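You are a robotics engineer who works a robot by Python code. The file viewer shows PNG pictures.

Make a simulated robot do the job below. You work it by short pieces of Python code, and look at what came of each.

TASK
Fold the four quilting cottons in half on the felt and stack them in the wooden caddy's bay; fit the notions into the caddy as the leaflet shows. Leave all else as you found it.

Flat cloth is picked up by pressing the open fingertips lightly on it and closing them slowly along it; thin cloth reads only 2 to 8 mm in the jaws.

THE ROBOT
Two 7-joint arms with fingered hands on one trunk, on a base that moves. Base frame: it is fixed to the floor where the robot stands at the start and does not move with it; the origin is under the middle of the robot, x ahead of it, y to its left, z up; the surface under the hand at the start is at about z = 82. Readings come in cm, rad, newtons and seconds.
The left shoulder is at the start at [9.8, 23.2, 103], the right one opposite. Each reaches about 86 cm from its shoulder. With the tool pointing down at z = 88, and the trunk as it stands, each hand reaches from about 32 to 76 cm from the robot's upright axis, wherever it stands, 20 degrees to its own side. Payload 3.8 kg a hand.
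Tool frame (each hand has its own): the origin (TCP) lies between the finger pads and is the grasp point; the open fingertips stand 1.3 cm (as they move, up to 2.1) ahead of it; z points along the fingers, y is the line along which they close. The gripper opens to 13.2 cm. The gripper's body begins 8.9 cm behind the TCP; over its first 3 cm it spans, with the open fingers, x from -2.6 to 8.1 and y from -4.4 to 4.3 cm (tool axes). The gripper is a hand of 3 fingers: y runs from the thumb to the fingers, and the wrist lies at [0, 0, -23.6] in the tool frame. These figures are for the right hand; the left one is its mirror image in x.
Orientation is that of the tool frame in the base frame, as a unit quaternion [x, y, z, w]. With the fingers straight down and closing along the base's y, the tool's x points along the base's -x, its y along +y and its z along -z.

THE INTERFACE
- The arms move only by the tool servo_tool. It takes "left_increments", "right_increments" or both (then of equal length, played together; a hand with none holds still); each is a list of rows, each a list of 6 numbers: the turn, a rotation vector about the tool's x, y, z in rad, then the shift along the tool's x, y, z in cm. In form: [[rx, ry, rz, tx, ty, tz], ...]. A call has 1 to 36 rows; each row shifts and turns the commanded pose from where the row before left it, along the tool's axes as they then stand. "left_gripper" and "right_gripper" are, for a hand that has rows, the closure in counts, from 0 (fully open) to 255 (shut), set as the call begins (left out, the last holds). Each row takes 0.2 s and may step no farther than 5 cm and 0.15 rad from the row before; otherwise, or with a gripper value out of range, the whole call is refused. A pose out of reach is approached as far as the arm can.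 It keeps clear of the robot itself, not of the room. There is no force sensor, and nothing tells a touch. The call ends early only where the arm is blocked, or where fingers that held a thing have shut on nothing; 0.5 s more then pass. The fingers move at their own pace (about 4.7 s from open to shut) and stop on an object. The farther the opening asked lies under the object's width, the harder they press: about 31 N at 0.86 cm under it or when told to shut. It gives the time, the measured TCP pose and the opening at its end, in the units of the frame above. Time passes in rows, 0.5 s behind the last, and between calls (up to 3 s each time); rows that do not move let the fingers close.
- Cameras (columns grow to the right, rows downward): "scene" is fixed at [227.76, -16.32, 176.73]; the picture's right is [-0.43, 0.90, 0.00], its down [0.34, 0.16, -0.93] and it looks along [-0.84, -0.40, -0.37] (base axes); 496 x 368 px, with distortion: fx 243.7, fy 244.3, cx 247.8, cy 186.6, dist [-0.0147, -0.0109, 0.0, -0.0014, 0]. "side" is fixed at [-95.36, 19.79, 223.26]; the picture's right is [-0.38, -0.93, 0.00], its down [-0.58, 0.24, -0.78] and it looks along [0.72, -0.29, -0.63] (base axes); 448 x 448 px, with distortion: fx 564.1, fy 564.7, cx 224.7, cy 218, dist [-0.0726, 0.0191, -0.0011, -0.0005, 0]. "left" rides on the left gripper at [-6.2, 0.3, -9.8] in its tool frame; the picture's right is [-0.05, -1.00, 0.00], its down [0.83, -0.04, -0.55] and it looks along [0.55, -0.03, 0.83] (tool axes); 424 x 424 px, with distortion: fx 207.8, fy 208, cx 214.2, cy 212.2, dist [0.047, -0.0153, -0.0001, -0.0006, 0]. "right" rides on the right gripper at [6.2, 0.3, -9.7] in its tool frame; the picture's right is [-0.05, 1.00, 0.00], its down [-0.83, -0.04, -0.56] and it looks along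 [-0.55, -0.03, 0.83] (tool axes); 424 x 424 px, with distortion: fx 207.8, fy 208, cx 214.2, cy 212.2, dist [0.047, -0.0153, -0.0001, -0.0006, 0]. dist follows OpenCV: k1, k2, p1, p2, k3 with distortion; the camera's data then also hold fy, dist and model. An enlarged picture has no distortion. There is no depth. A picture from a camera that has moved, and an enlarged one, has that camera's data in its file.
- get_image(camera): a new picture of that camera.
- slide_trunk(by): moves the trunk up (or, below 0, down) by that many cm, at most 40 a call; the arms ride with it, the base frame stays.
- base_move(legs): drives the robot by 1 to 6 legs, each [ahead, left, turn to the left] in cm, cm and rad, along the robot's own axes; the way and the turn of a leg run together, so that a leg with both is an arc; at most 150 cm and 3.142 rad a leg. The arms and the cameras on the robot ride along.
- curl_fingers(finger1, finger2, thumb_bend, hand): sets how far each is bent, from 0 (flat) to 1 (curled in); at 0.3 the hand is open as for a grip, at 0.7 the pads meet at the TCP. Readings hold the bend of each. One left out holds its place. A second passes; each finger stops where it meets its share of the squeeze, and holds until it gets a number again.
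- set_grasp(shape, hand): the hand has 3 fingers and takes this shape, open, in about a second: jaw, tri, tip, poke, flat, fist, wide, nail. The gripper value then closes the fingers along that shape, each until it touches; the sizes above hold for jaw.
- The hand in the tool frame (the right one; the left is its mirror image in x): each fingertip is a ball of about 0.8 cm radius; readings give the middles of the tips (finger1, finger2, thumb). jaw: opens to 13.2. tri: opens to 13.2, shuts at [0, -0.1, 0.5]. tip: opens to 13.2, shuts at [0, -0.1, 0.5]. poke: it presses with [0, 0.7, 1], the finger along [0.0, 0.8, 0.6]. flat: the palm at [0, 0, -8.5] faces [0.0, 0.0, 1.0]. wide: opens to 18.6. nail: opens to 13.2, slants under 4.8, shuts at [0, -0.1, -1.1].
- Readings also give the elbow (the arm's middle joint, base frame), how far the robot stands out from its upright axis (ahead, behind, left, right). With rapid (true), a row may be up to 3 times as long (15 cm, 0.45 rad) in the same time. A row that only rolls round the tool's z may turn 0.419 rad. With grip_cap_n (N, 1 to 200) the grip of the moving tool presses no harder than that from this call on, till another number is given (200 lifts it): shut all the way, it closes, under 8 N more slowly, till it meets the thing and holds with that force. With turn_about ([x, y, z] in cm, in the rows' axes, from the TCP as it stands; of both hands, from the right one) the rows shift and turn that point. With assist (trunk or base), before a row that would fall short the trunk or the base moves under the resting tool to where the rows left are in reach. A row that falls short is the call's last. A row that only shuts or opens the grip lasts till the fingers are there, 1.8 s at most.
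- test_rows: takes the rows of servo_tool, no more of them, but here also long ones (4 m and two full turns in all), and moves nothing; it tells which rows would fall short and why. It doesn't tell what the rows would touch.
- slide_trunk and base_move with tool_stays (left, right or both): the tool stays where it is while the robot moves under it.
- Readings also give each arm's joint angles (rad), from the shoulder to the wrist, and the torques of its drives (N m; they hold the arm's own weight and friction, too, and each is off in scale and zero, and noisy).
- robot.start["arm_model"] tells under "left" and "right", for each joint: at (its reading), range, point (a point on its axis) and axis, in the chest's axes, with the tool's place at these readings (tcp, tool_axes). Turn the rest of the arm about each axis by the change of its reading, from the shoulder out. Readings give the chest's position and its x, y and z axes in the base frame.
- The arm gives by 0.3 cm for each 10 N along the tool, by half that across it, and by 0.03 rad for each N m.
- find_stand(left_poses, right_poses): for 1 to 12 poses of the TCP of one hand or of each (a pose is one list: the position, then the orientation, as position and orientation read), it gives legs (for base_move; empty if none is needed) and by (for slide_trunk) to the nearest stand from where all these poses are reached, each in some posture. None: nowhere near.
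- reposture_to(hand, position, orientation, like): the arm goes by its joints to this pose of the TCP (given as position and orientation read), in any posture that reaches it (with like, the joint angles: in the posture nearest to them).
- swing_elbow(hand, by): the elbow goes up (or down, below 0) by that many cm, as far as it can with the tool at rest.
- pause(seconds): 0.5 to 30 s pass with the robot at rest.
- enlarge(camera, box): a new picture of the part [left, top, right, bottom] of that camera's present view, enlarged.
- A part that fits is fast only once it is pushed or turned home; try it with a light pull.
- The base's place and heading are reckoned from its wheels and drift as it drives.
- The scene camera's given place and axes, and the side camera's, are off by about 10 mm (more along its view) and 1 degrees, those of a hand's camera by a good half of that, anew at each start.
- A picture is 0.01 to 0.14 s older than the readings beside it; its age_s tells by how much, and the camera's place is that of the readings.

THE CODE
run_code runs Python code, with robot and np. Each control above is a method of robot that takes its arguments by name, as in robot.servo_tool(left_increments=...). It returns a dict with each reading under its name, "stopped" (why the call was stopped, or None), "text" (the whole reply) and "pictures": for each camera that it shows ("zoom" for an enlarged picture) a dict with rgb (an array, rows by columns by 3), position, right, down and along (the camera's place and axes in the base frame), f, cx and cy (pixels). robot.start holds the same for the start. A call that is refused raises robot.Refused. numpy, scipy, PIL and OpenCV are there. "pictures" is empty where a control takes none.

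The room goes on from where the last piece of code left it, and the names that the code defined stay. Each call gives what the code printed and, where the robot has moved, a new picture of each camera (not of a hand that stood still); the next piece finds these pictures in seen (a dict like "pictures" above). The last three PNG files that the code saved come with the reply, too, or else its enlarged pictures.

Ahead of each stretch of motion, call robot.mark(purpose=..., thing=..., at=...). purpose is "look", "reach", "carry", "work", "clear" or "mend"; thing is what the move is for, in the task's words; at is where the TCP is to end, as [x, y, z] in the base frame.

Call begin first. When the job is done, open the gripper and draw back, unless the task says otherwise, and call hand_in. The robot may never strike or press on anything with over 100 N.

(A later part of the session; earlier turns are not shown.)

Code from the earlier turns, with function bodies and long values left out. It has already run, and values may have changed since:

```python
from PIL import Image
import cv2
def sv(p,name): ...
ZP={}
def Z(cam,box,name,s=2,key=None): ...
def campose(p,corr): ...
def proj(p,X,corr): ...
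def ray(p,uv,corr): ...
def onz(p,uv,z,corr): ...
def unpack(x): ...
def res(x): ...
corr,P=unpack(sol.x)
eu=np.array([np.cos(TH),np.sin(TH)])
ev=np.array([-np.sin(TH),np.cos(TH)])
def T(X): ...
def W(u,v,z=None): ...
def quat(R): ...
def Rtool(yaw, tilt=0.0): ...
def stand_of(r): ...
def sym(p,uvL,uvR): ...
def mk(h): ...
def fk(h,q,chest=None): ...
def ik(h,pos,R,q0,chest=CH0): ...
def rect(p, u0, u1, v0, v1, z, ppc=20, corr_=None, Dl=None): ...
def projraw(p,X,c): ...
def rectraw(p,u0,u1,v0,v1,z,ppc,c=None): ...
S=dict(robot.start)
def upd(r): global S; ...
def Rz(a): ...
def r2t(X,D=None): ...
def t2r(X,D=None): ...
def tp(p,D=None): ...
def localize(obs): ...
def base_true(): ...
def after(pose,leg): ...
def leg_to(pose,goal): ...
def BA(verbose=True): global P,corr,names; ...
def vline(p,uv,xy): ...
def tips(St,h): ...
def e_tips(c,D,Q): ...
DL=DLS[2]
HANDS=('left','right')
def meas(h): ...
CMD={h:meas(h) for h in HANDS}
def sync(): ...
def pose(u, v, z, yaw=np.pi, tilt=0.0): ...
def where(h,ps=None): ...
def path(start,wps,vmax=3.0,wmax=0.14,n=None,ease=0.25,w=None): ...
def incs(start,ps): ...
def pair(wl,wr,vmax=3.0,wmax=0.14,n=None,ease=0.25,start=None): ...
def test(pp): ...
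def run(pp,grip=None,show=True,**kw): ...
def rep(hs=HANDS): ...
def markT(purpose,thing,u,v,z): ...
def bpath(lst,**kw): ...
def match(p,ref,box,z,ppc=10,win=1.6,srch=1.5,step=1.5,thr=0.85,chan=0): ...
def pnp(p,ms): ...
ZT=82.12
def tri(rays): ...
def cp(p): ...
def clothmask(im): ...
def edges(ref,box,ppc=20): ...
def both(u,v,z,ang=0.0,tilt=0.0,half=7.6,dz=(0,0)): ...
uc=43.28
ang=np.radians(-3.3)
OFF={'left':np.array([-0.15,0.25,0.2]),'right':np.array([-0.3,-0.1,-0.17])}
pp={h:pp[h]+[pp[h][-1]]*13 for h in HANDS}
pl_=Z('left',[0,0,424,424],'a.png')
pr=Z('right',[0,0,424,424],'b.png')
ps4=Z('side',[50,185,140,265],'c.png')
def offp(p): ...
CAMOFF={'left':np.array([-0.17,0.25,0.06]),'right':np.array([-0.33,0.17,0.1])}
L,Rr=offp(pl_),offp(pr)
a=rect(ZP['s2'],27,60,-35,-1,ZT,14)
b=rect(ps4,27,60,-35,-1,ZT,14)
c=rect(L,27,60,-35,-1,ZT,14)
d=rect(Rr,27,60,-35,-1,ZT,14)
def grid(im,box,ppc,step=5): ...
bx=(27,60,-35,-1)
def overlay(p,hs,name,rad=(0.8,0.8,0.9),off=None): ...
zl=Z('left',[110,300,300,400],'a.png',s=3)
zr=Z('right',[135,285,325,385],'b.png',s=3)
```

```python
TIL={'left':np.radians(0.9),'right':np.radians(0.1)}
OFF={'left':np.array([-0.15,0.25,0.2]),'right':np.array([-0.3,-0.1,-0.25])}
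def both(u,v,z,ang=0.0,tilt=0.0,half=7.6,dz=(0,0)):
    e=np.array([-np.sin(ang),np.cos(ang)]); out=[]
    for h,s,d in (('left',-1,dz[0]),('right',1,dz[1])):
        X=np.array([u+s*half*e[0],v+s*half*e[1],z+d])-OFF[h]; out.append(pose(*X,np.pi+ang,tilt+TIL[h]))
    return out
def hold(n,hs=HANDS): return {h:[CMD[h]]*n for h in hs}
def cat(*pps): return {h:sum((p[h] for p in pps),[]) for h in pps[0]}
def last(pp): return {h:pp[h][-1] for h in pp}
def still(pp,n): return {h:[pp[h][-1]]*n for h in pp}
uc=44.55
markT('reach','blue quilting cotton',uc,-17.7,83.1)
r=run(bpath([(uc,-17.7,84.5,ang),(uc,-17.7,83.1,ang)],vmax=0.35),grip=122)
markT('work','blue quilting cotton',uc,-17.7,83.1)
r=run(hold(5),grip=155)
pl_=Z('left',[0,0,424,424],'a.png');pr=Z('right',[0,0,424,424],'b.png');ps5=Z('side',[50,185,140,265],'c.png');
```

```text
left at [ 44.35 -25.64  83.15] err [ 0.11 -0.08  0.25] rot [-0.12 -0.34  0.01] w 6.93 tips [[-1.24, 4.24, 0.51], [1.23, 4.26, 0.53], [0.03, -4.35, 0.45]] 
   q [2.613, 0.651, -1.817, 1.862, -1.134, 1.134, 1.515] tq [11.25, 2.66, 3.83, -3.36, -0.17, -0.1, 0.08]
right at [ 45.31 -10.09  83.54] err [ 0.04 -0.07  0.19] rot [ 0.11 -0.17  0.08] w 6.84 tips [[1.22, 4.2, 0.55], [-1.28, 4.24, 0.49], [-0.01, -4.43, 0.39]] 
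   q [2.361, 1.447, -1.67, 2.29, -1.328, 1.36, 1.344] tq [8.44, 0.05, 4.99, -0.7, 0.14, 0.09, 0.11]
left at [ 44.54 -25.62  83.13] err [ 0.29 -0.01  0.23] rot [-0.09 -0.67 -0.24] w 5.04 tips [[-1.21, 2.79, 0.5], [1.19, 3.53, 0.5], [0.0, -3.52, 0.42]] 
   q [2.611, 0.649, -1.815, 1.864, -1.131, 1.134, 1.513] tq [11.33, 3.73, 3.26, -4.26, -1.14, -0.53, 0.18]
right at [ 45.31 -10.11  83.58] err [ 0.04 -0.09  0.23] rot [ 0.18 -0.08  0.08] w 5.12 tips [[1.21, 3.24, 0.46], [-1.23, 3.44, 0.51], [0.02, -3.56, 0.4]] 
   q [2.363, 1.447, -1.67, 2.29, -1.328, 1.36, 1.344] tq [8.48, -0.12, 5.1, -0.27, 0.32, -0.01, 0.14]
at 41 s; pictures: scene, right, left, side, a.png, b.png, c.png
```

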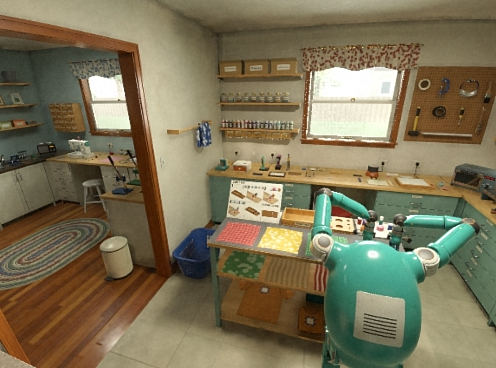

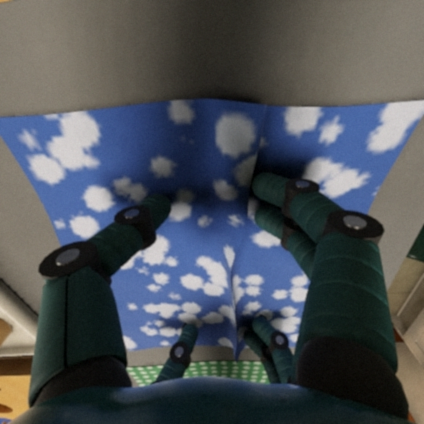

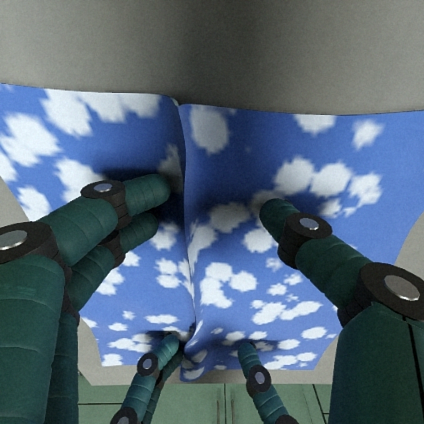

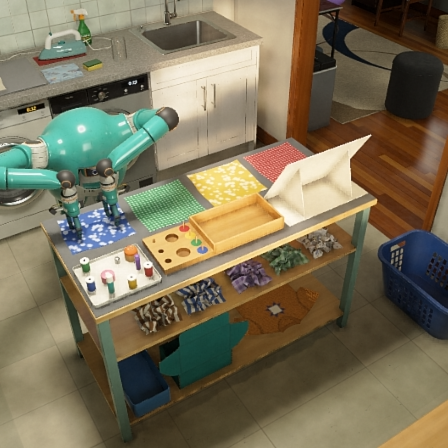

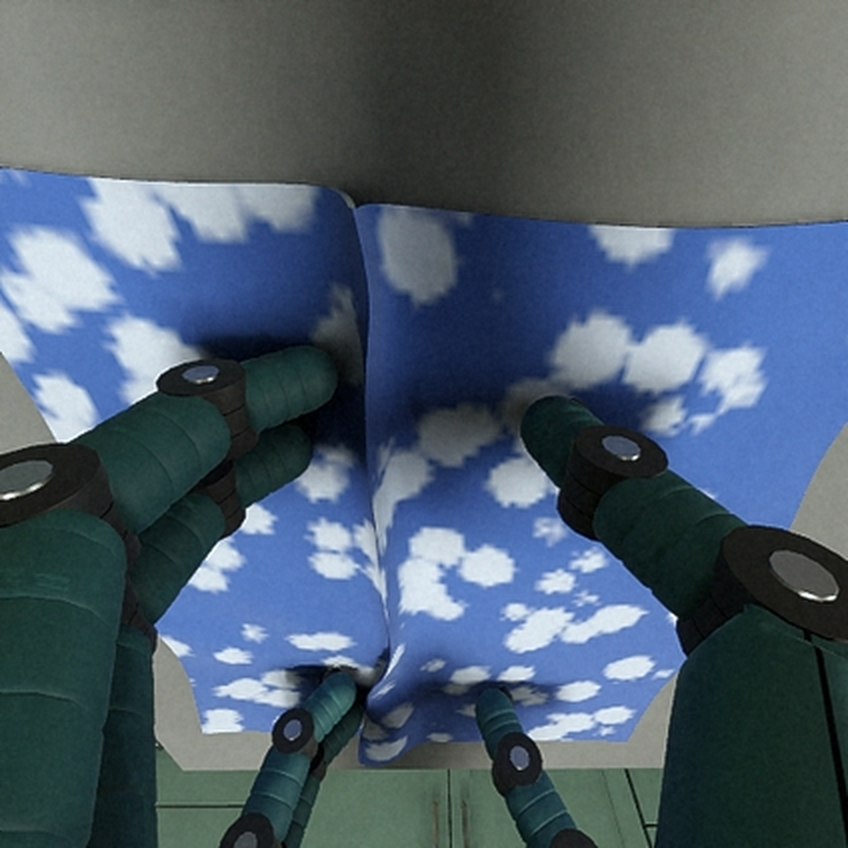

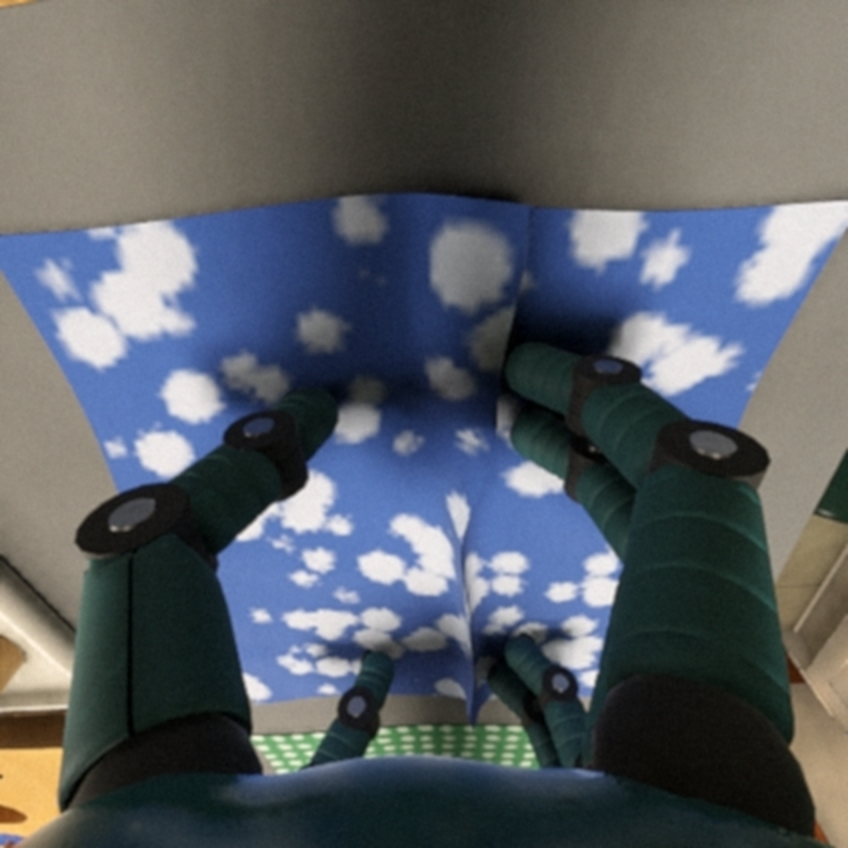

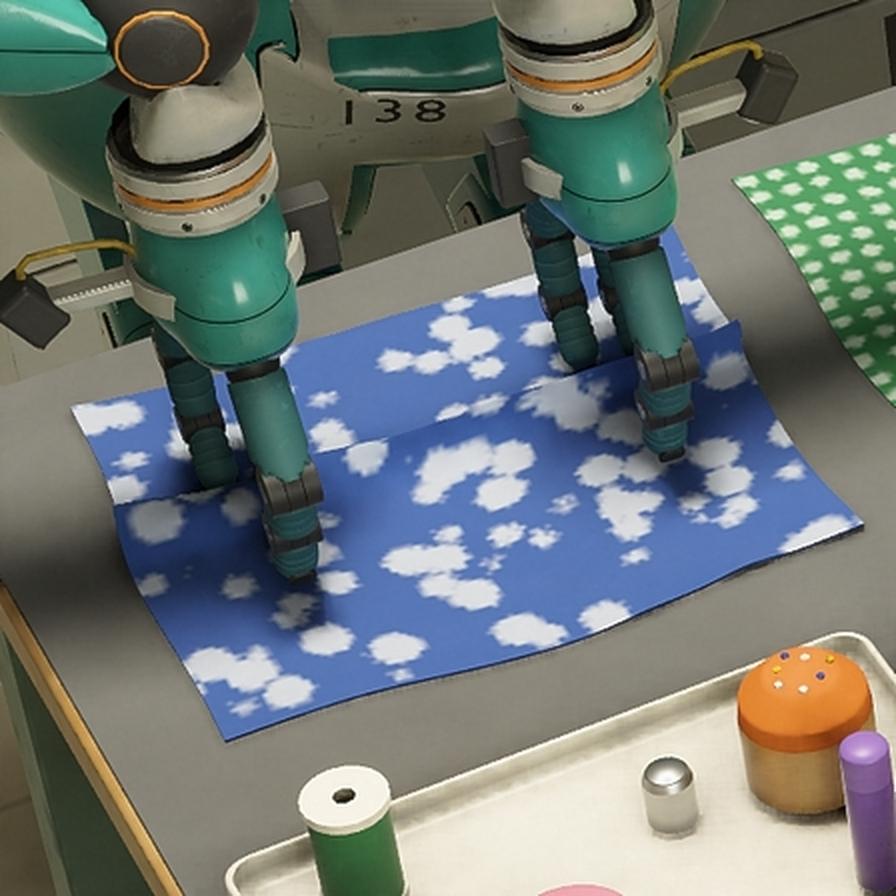

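```python
def flow(pA,pB,pts,z=ZT,ppc=15,win=1.5,srch=2.5):
    out=[]
    for u,v in pts:
        A=rect(pA,u-win,u+win,v-win,v+win,z,ppc)[...,0].astype(np.float32); B=rect(pB,u-win-srch,u+win+srch,v-win-srch,v+win+srch,z,ppc)[...,0].astype(np.float32)
        m=cv2.matchTemplate(B,A,cv2.TM_CCOEFF_NORMED); _,mx,_,(a,b)=cv2.minMaxLoc(m)
        out.append((round(b/ppc-srch,2),round(a/ppc-srch,2),round(mx,2)))
    return out
PTS=[(34.5,-28),(34.5,-18),(36,-7),(53,-21),(54,-8)]
print('before',flow(ps4,ps5,PTS))
pp=bpath([(uc+0.1,-17.7,83.33,ang,-0.02)],n=2); run(pp,show=True)
pp=bpath([(uc+0.6,-17.7,83.33,ang,-0.02)],n=3,ease=0.01); run(cat(pp,still(pp,2)),grip=175)
pl_=Z('left',[0,0,424,424],'a.png');pr=Z('right',[0,0,424,424],'b.png');ps6=Z('side',[50,185,140,265],'c.png');
print('now',flow(ps5,ps6,PTS))
```

```text
before [(-0.03, 0.03, 1.0), (0.03, 0.03, 1.0), (0.03, -0.03, 0.98), (-0.23, -0.03, 1.0), (-0.5, 0.23, 0.78)]
left at [ 44.44 -25.6   83.12] err [ 0.1  -0.04 -0.01] rot [ 0.07 -0.15 -0.24] w 4.9 tips [[-1.23, 3.31, 0.47], [1.17, 2.93, 0.57], [0.0, -3.52, 0.42]] 
   q [2.602, 0.653, -1.81, 1.855, -1.122, 1.14, 1.497] tq [13.48, 3.23, 5.19, -3.53, 0.21, 0.1, 0.02]
right at [ 45.4  -10.06  83.62] err [ 0.03 -0.05  0.04] rot [0.21 0.09 0.08] w 5.22 tips [[1.12, 3.52, 0.45], [-1.15, 3.42, 0.58], [0.02, -3.56, 0.4]] 
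   q [2.361, 1.445, -1.667, 2.279, -1.309, 1.368, 1.333] tq [10.05, 0.99, 5.91, -0.52, 0.01, -0.01, 0.13]
left at [ 44.97 -25.64  83.13] err [ 0.13 -0.07  0.  ] rot [ 0.15 -0.07 -0.24] w 4.07 tips [[-1.16, 2.75, 0.52], [1.2, 2.79, 0.46], [-0.06, -2.93, 0.43]] 
   q [2.609, 0.654, -1.808, 1.874, -1.124, 1.134, 1.515] tq [13.57, 3.75, 5.57, -3.74, 0.17, 0.06, 0.06]
right at [ 45.83 -10.06  83.68] err [-0.05 -0.06  0.1 ] rot [0.13 0.16 0.08] w 4.03 tips [[1.19, 2.91, 0.48], [-1.17, 2.88, 0.53], [0.0, -2.94, 0.42]] 
   q [2.363, 1.452, -1.665, 2.297, -1.311, 1.367, 1.344] tq [9.31, 1.03, 5.61, -0.99, 0.12, 0.04, 0.1]
now [(0.03, -0.03, 1.0), (0.03, 0.03, 1.0), (0.03, 0.03, 0.99), (0.03, -0.03, 0.99), (0.03, 0.03, 0.99)]
at 43 s; pictures: scene, right, left, side, a.png, b.png, c.png
```

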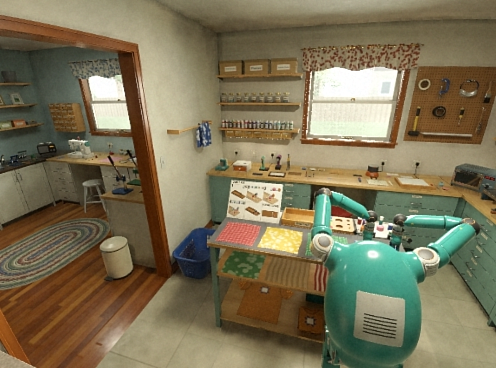

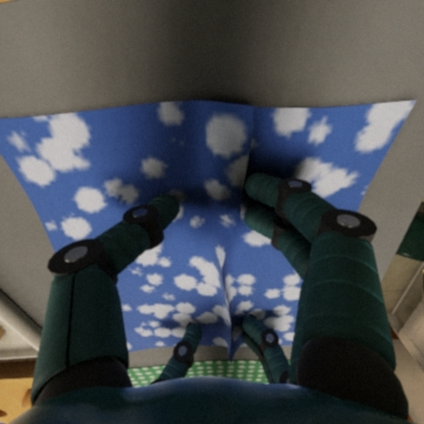

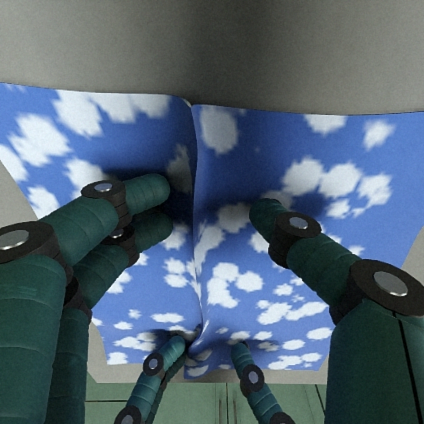

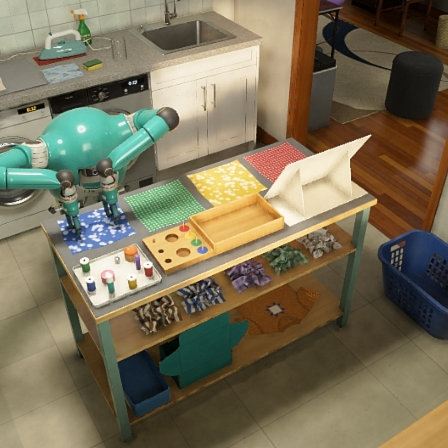

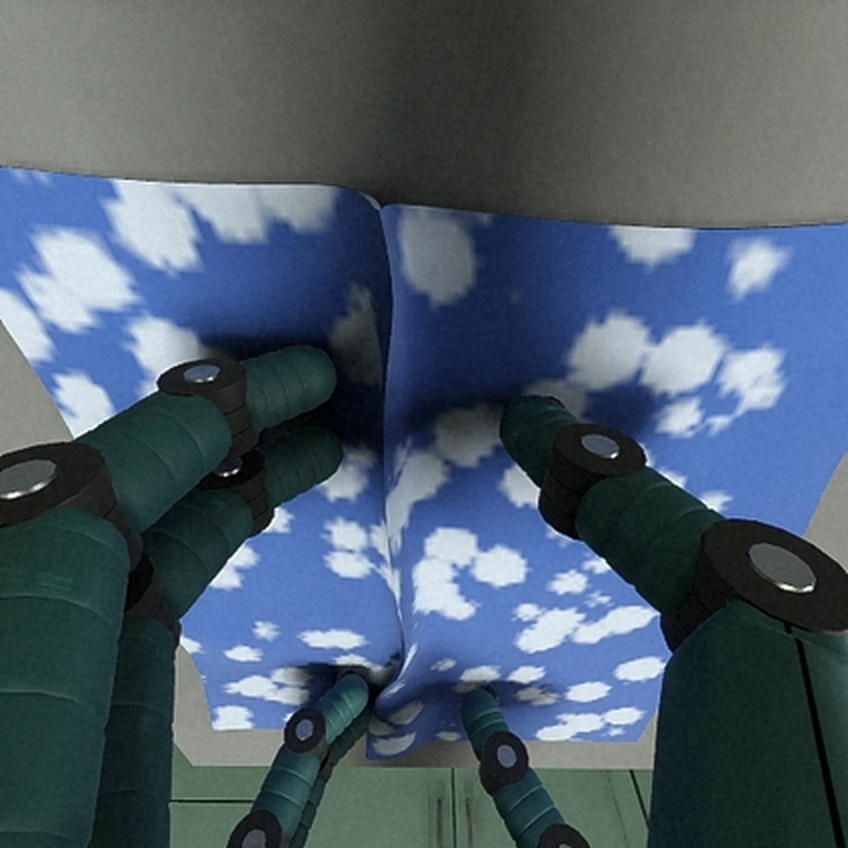

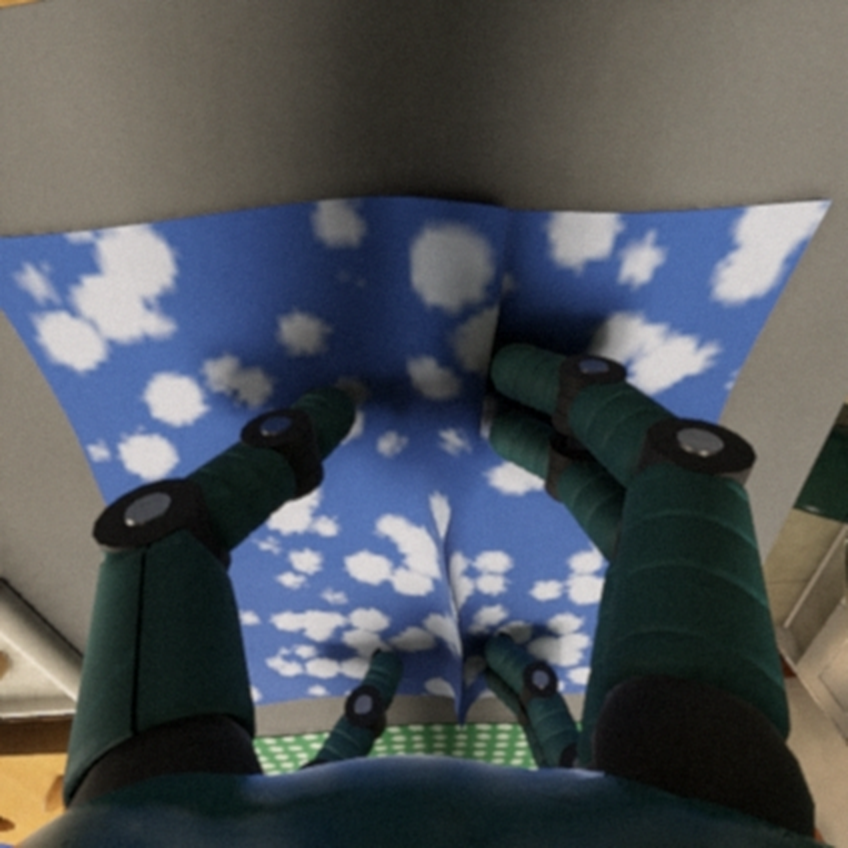

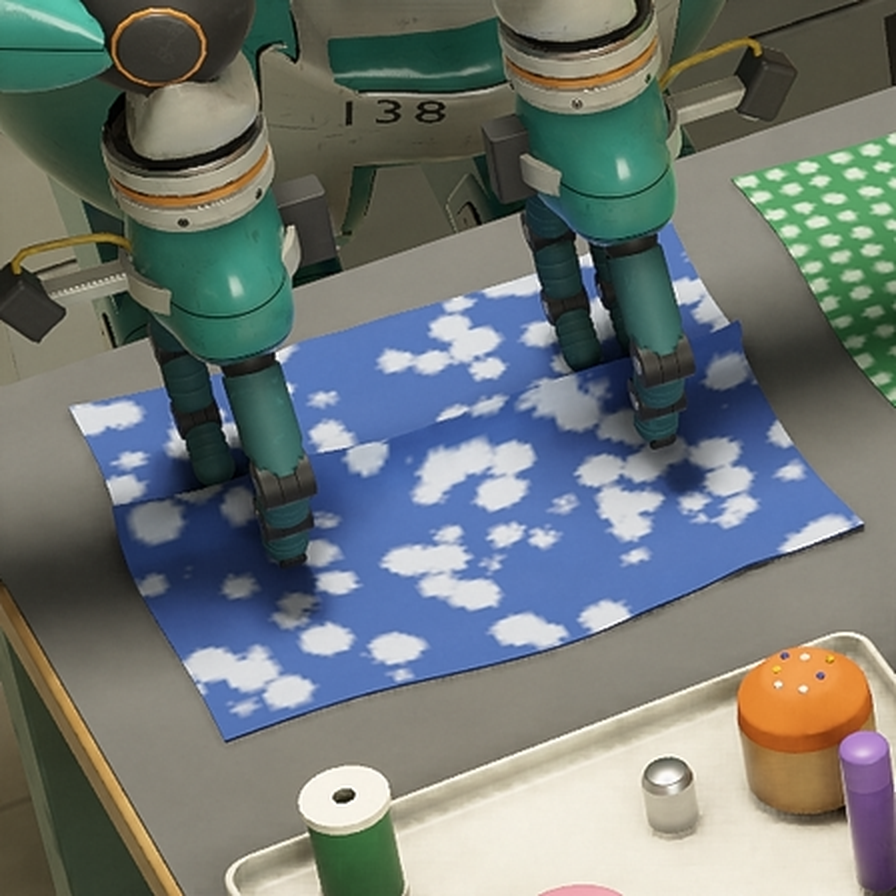

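```python
def zz(cam,cx,cy,w=70,s=1,gam=0.6):
    p=dict(robot.enlarge(camera=cam,box=[int(cx-w/2),int(cy-w/2),int(cx+w/2),int(cy+w/2)])['pictures']['zoom']); p['s']=s; p['cam']=cam
    return p,(255*(p['rgb']/255.)**gam).astype(np.uint8)
ims=[zz('left',178,345)[1],zz('left',240,348)[1],zz('right',190,332)[1],zz('right',250,328)[1]]
Image.fromarray(np.vstack([np.hstack(ims[:2]),np.hstack(ims[2:])])).resize((1100,1100),Image.LANCZOS).save('a.png')
ims=[zz('left',155,200,90)[1],zz('left',265,210,90)[1],zz('right',165,205,90)[1],zz('right',262,195,90)[1]]
Image.fromarray(np.vstack([np.hstack(ims[:2]),np.hstack(ims[2:])])).resize((1100,1100),Image.LANCZOS).save('b.png')
print([proj(ps6,P[n],corr) for n in('bNL','bNR','bFL')])
```

```text
[array([244.78, 782.85]), array([892.8 , 562.69]), array([ 60.23, 392.33])]
at 43 s; pictures: a.png, b.png
```

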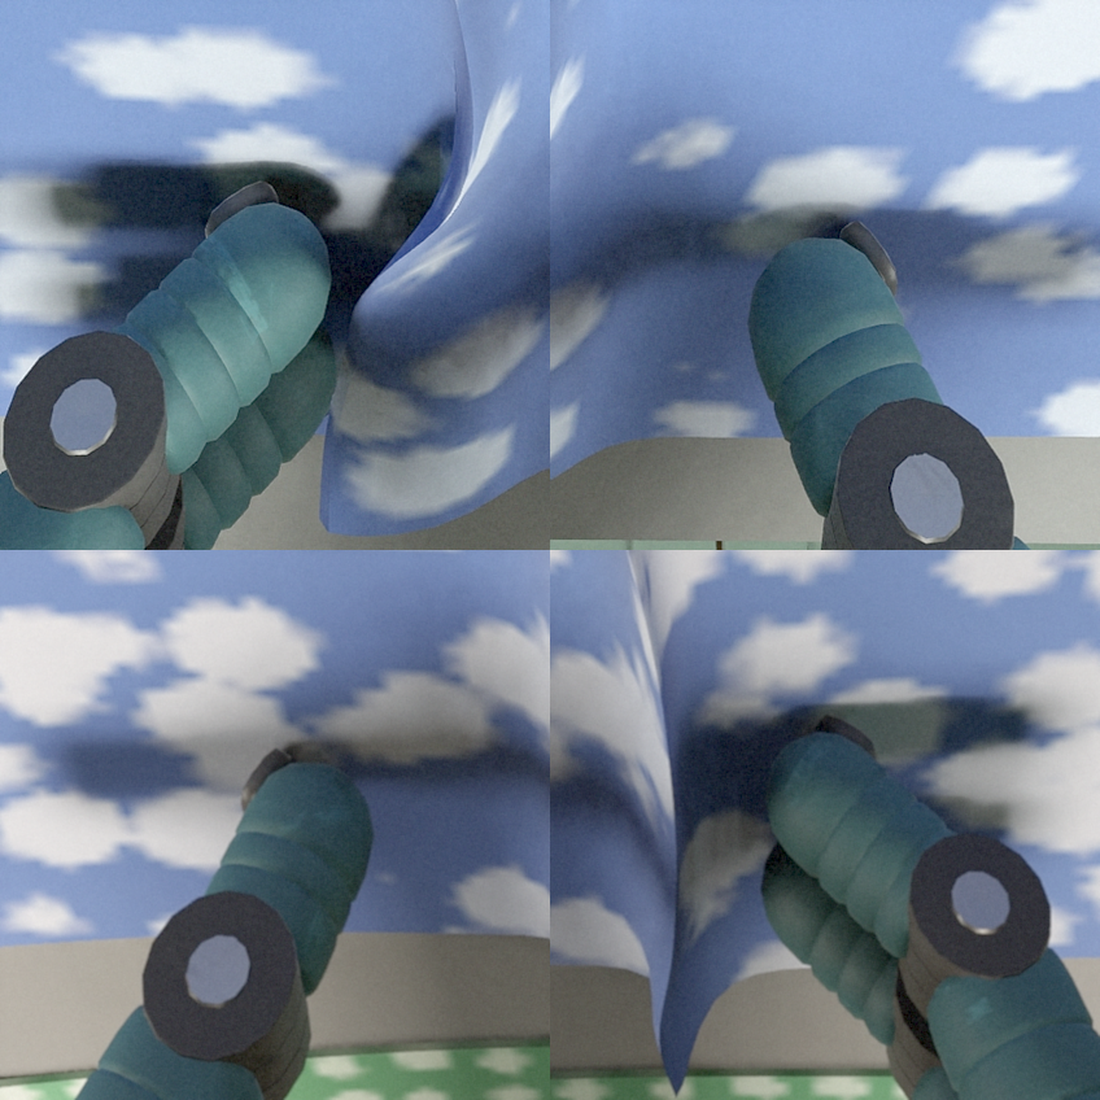

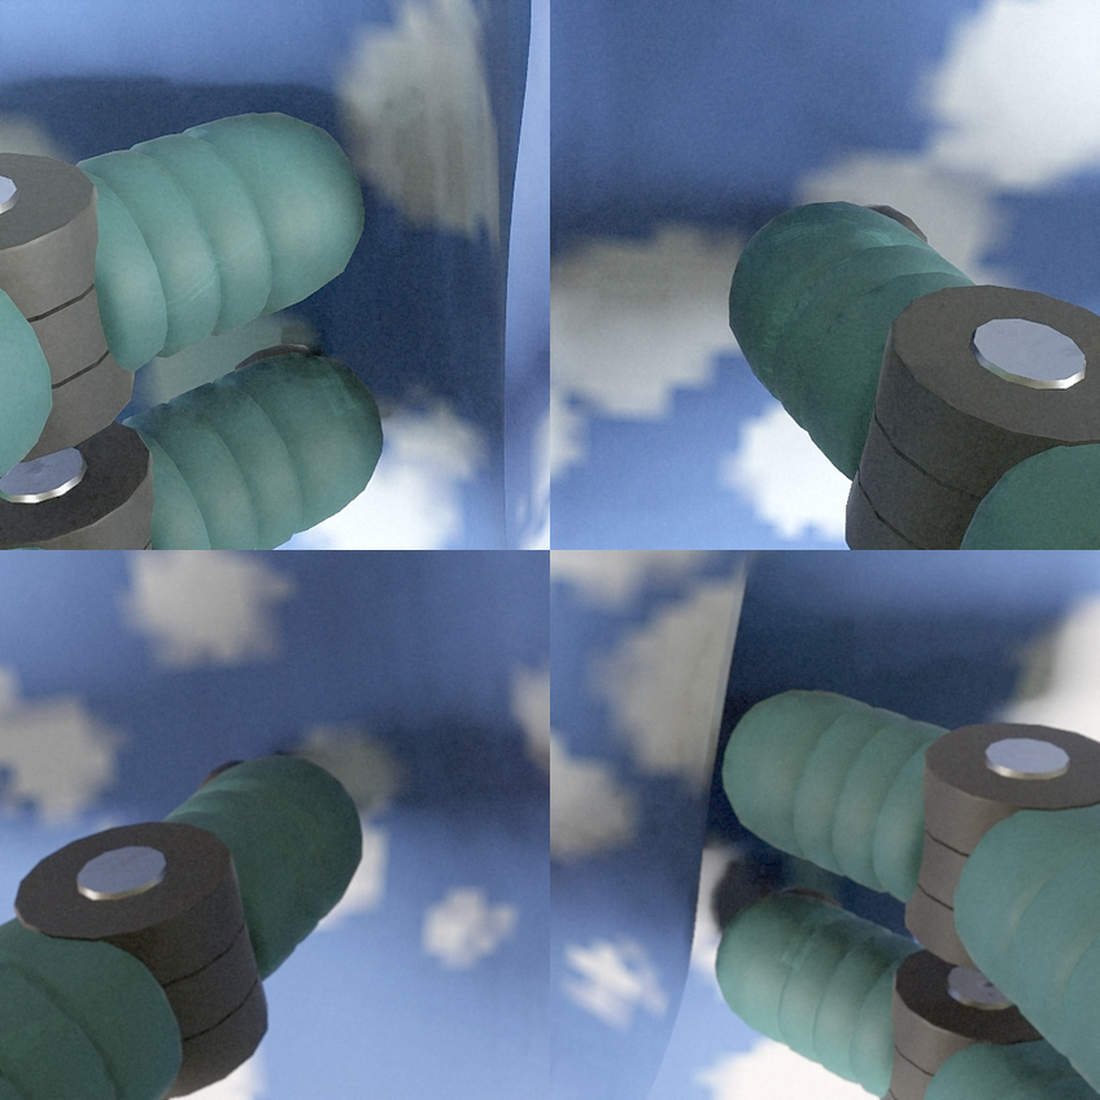

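```python
uc=46.0
markT('mend','blue quilting cotton',uc,-17.7,83.2)
pp=bpath([(45.2,-17.7,84.0,ang,-0.02),(uc,-17.7,84.0,ang,-0.026)],n=13,ease=0.05)
p2=bpath([(uc,-17.7,83.16,ang,-0.026)],n=4,start=last(pp))
pq=bpath([(45.15,-17.7,83.9,ang,-0.02)],n=2,ease=0.01); pp=bpath([(uc,-17.7,84.0,ang,-0.026)],n=13,ease=0.05,start=last(pq))
run(cat(pq,pp,p2),grip=0)
ps7=Z('side',[50,185,140,265],'c.png'); print(flow(ps6,ps7,PTS))
markT('work','blue quilting cotton',uc,-17.7,83.1)
run(hold(6),grip=60)
pl_=Z('left',[0,0,424,424],'a.png');pr=Z('right',[0,0,424,424],'b.png');ps8=Z('side',[50,185,140,265],'c.png')
print(flow(ps7,ps8,PTS))
```

```text
left at [ 45.81 -25.68  83.02] err [ 0.13 -0.11  0.06] rot [ 0.08  0.27 -0.24] w 13.19 tips [[-1.22, 7.36, 0.51], [1.18, 7.36, 0.56], [-0.01, -7.5, 0.41]] 
   q [2.615, 0.656, -1.806, 1.902, -1.131, 1.126, 1.543] tq [12.36, 2.26, 4.47, -3.67, 0.07, -0.12, 0.08]
right at [ 46.75 -10.14  83.52] err [ 0.04 -0.12  0.11] rot [0.25 0.19 0.08] w 13.13 tips [[1.2, 7.45, 0.43], [-1.22, 7.44, 0.44], [-0.01, -7.5, 0.44]] 
   q [2.377, 1.454, -1.681, 2.323, -1.307, 1.36, 1.365] tq [9.26, 0.81, 5.28, -0.44, 0.05, 0.01, 0.11]
[(0.03, -0.03, 1.0), (0.03, 0.03, 1.0), (-0.03, -0.03, 0.99), (-0.03, -0.03, 0.99), (-0.03, -0.03, 0.87)]
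STOPPED stopped in row 3 (left hand): the held thing left the tool; the commanded pose is now the measured one
left at [ 45.69 -25.61  83.1 ] err [-0.   -0.07  0.14] rot [-0.12 -0.15 -0.24] w 10.6 tips [[-1.24, 6.48, 0.39], [1.22, 6.06, 0.51], [0.03, -5.97, 0.53]] 
   q [2.609, 0.651, -1.803, 1.888, -1.121, 1.136, 1.531] tq [13.3, 3.8, 5.6, -3.24, 0.11, 0.01, 0.15]
right at [ 46.71 -10.14  83.53] err [ 0.01 -0.13  0.12] rot [0.27 0.03 0.08] w 9.89 tips [[1.18, 5.87, 0.55], [-1.21, 5.81, 0.45], [-0.01, -5.99, 0.38]] 
   q [2.377, 1.454, -1.679, 2.321, -1.304, 1.361, 1.363] tq [8.98, 0.11, 5.93, -1.17, 0.17, 0.06, 0.05]
[(1.57, 2.5, 0.73), (2.03, -0.9, 0.93), (-0.1, -0.83, 0.91), (0.9, 0.17, 0.95), (0.17, -0.17, 0.96)]
at 50 s; pictures: scene, right, left, side, a.png, b.png, c.png
```

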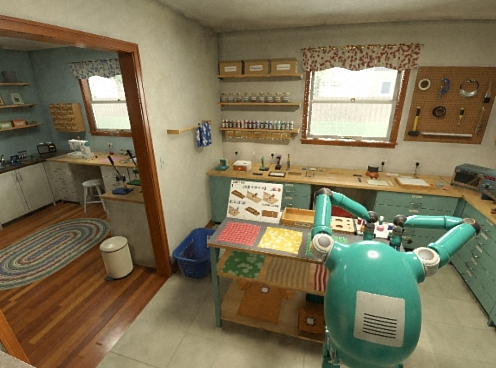

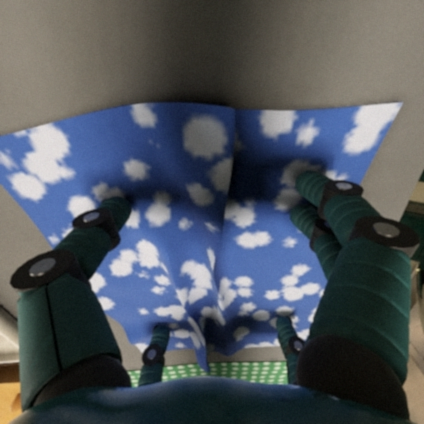

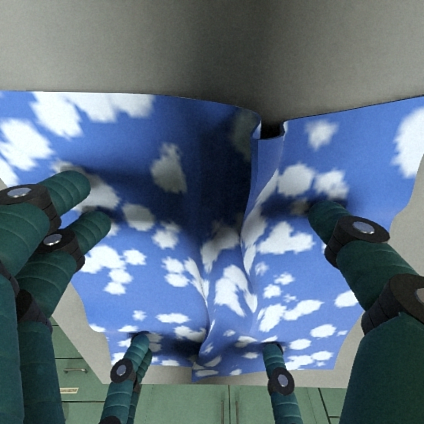

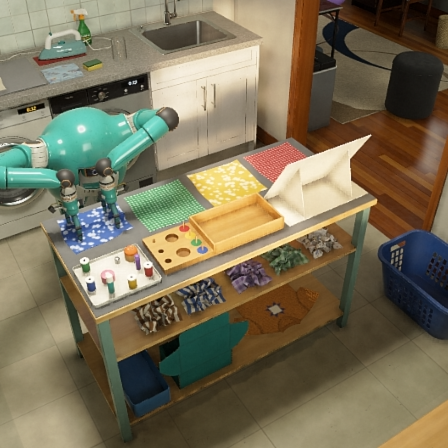

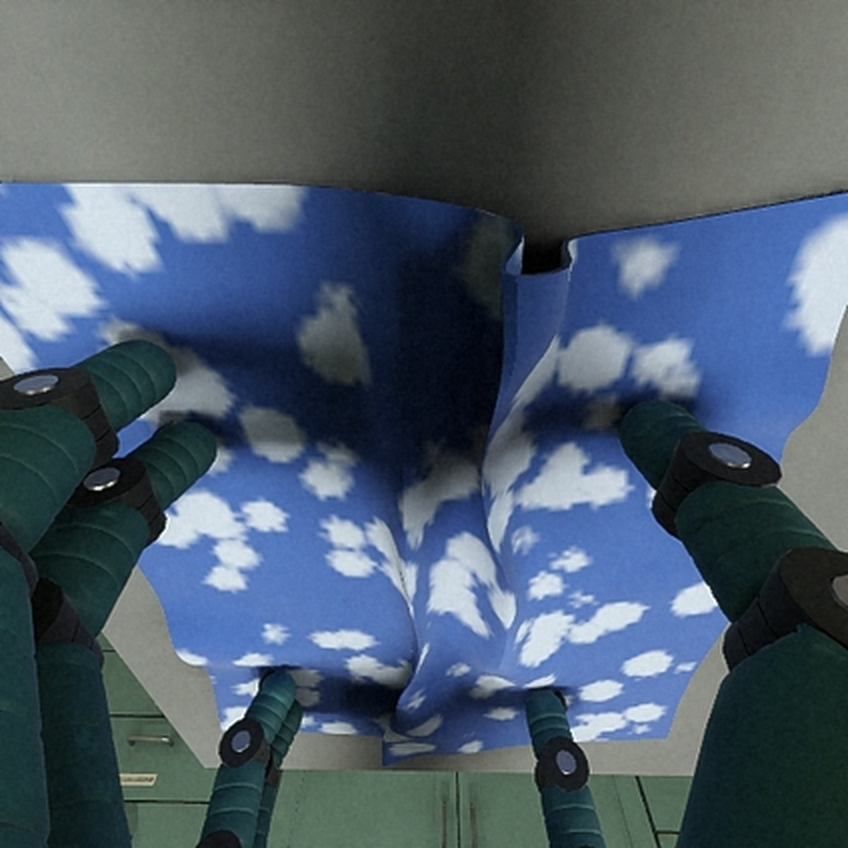

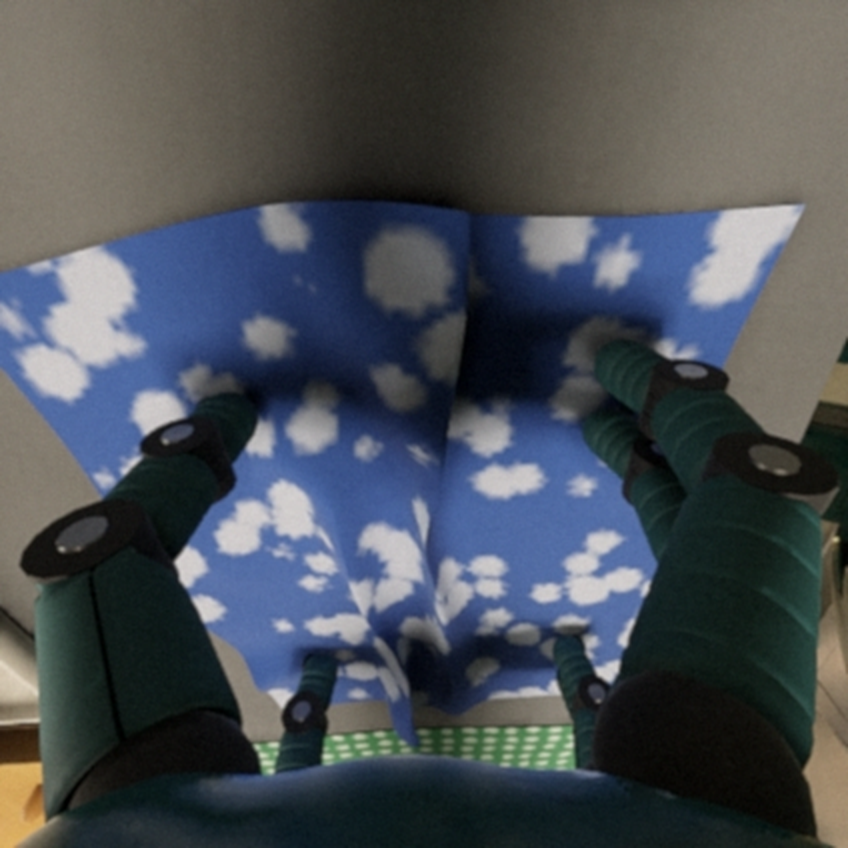

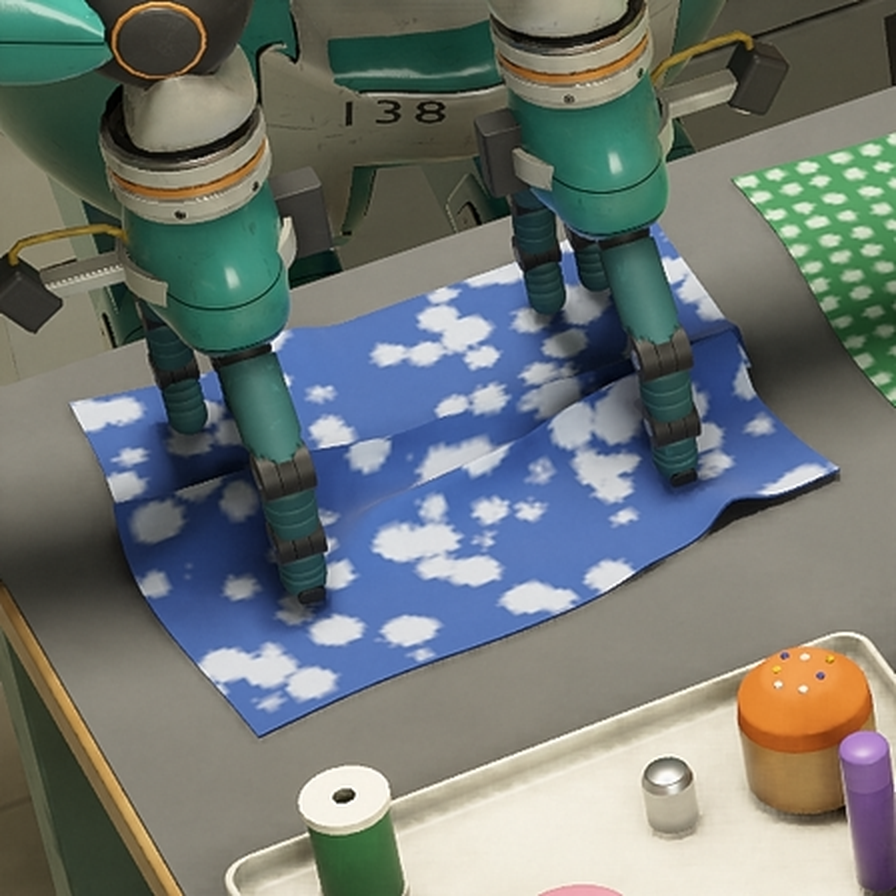

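```python
sync()
pl_=Z('left',[0,0,424,424],'a.png');pr=Z('right',[0,0,424,424],'b.png');ps9=Z('side',[50,185,140,265],'c.png')
L,Rr=offp(pl_),offp(pr)
print(flow(ps8,ps9,PTS))
bx=(27,60,-35,-1)
ims=[grid(rect(p,*bx,ZT,14),bx,14) for p in (ZP['s2'],ps9,L,Rr)]
Image.fromarray(np.vstack([np.hstack(ims[:2]),np.hstack(ims[2:])])).save('a.png')
ims=[zz('left',140,342)[1],zz('left',272,350)[1],zz('right',160,332)[1],zz('right',285,322)[1]]
Image.fromarray(np.vstack([np.hstack(ims[:2]),np.hstack(ims[2:])])).resize((1100,1100),Image.LANCZOS).save('b.png')
Z('side',[100,205,140,245],'c.png');
```

```text
[(0.03, -0.03, 0.99), (0.03, 0.03, 0.98), (0.03, 0.03, 0.99), (-0.03, -0.03, 0.99), (0.03, -0.03, 1.0)]
at 50 s; pictures: a.png, b.png, c.png
```

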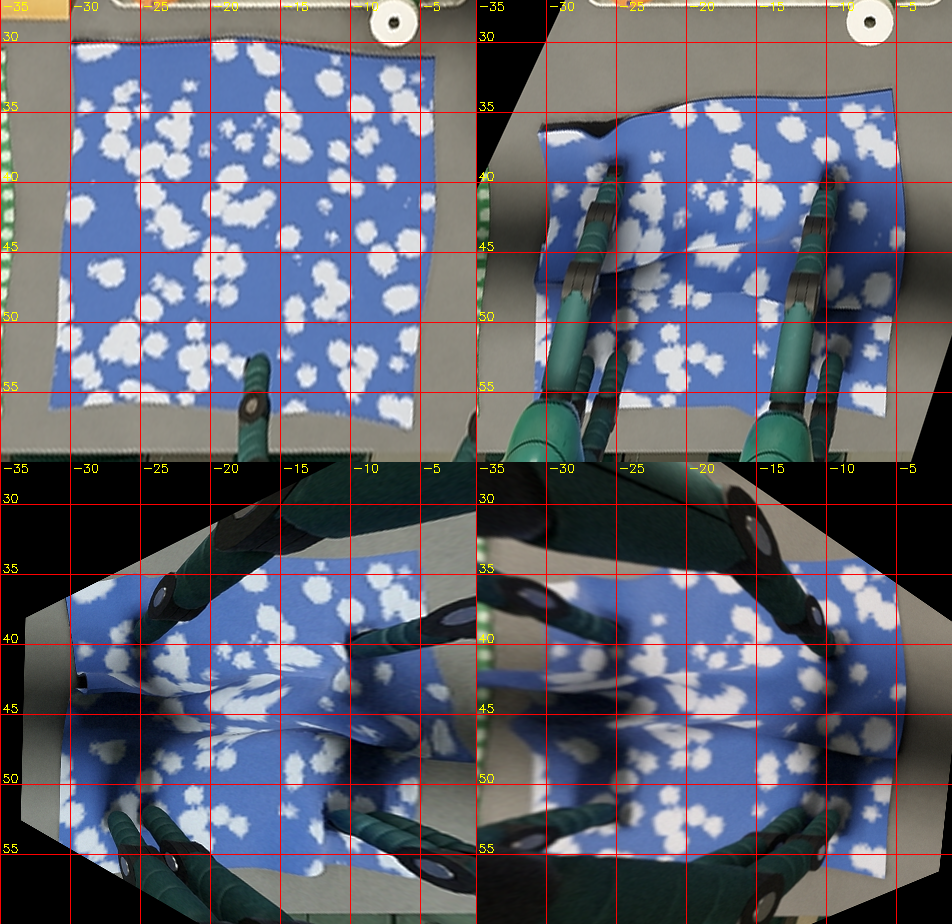

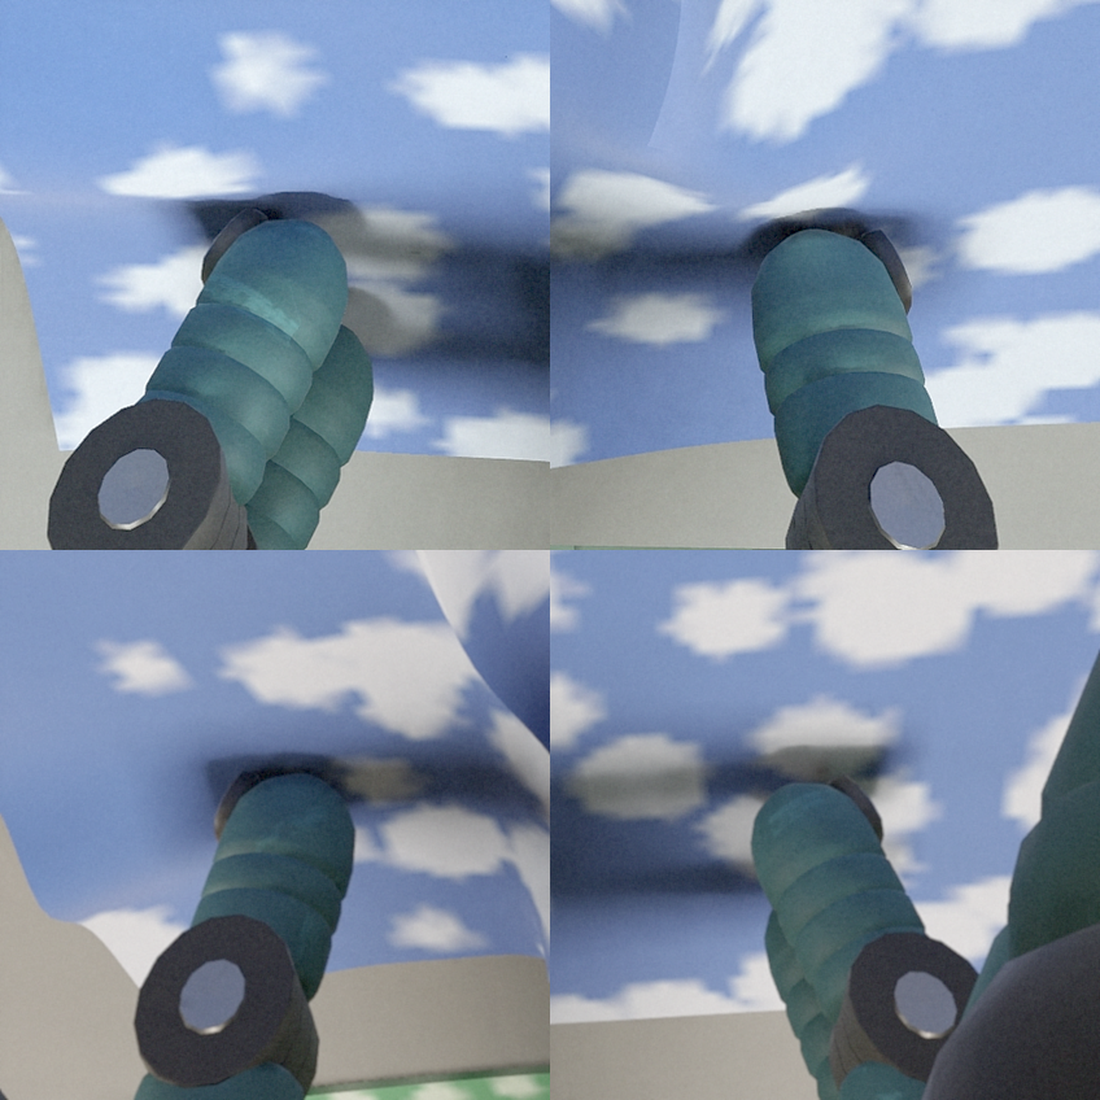

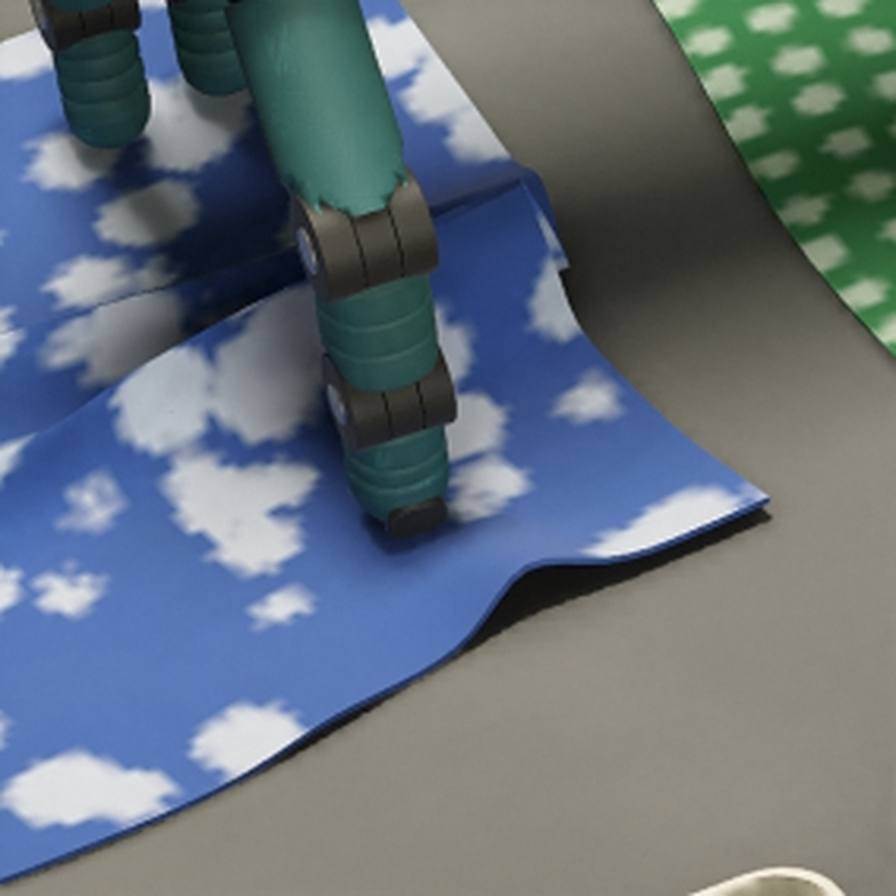

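```python
def shift(h,du=0,dv=0,dz=0,base=None):
    p,R=CMD[h] if base is None else base
    d=Rz(-DL[2])@np.array([*(du*eu+dv*ev),dz]); return (p+d,R)
def lin(dl,dr,n,start=None):
    st=start or CMD; out={}
    for h,d in (('left',dl),('right',dr)):
        if d is not None: out[h]=[shift(h,*(np.array(d,float)*(i+1)/n),base=st[h]) for i in range(n)]
    return out
PTS=[(36.5,-20),(36,-15),(36,-7.5),(41,-16.5),(53,-21),(54,-8)]
markT('mend','blue quilting cotton',46,-17.7,83.1)
p1=lin((0,0,-0.05),(0,0,-0.08),1); p2=lin((-0.8,0,0),(1.0,0,0),10,last(p1))
run(cat(p1,p2))
pl_=Z('left',[0,0,424,424],'a.png');pr=Z('right',[0,0,424,424],'b.png');ps10=Z('side',[50,185,140,265],'c.png')
print(flow(ps9,ps10,PTS))
```

```text
left at [ 44.92 -25.57  83.05] err [0.01 0.04 0.  ] rot [-0.02  0.16 -0.  ] w 10.18 tips [[-1.23, 5.9, 0.55], [1.18, 5.88, 0.5], [-0.01, -5.89, 0.4]] 
   q [2.602, 0.651, -1.805, 1.866, -1.122, 1.143, 1.511] tq [13.32, 3.89, 4.61, -3.33, -0.06, 0.07, 0.12]
right at [ 47.72 -10.1   83.51] err [-0.01  0.04  0.06] rot [-0.02  0.16  0.  ] w 10.03 tips [[1.18, 5.87, 0.55], [-1.21, 5.81, 0.45], [0.03, -5.94, 0.37]] 
   q [2.377, 1.468, -1.674, 2.358, -1.307, 1.36, 1.388] tq [8.34, 0.59, 5.51, -0.5, 0.18, 0.05, 0.08]
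[(0.03, -0.03, 0.99), (-0.03, 0.03, 0.99), (0.03, 0.03, 0.99), (0.03, -0.03, 0.99), (-0.03, -0.03, 0.99), (0.03, 0.03, 0.96)]
at 52 s; pictures: scene, right, left, side, a.png, b.png, c.png
```

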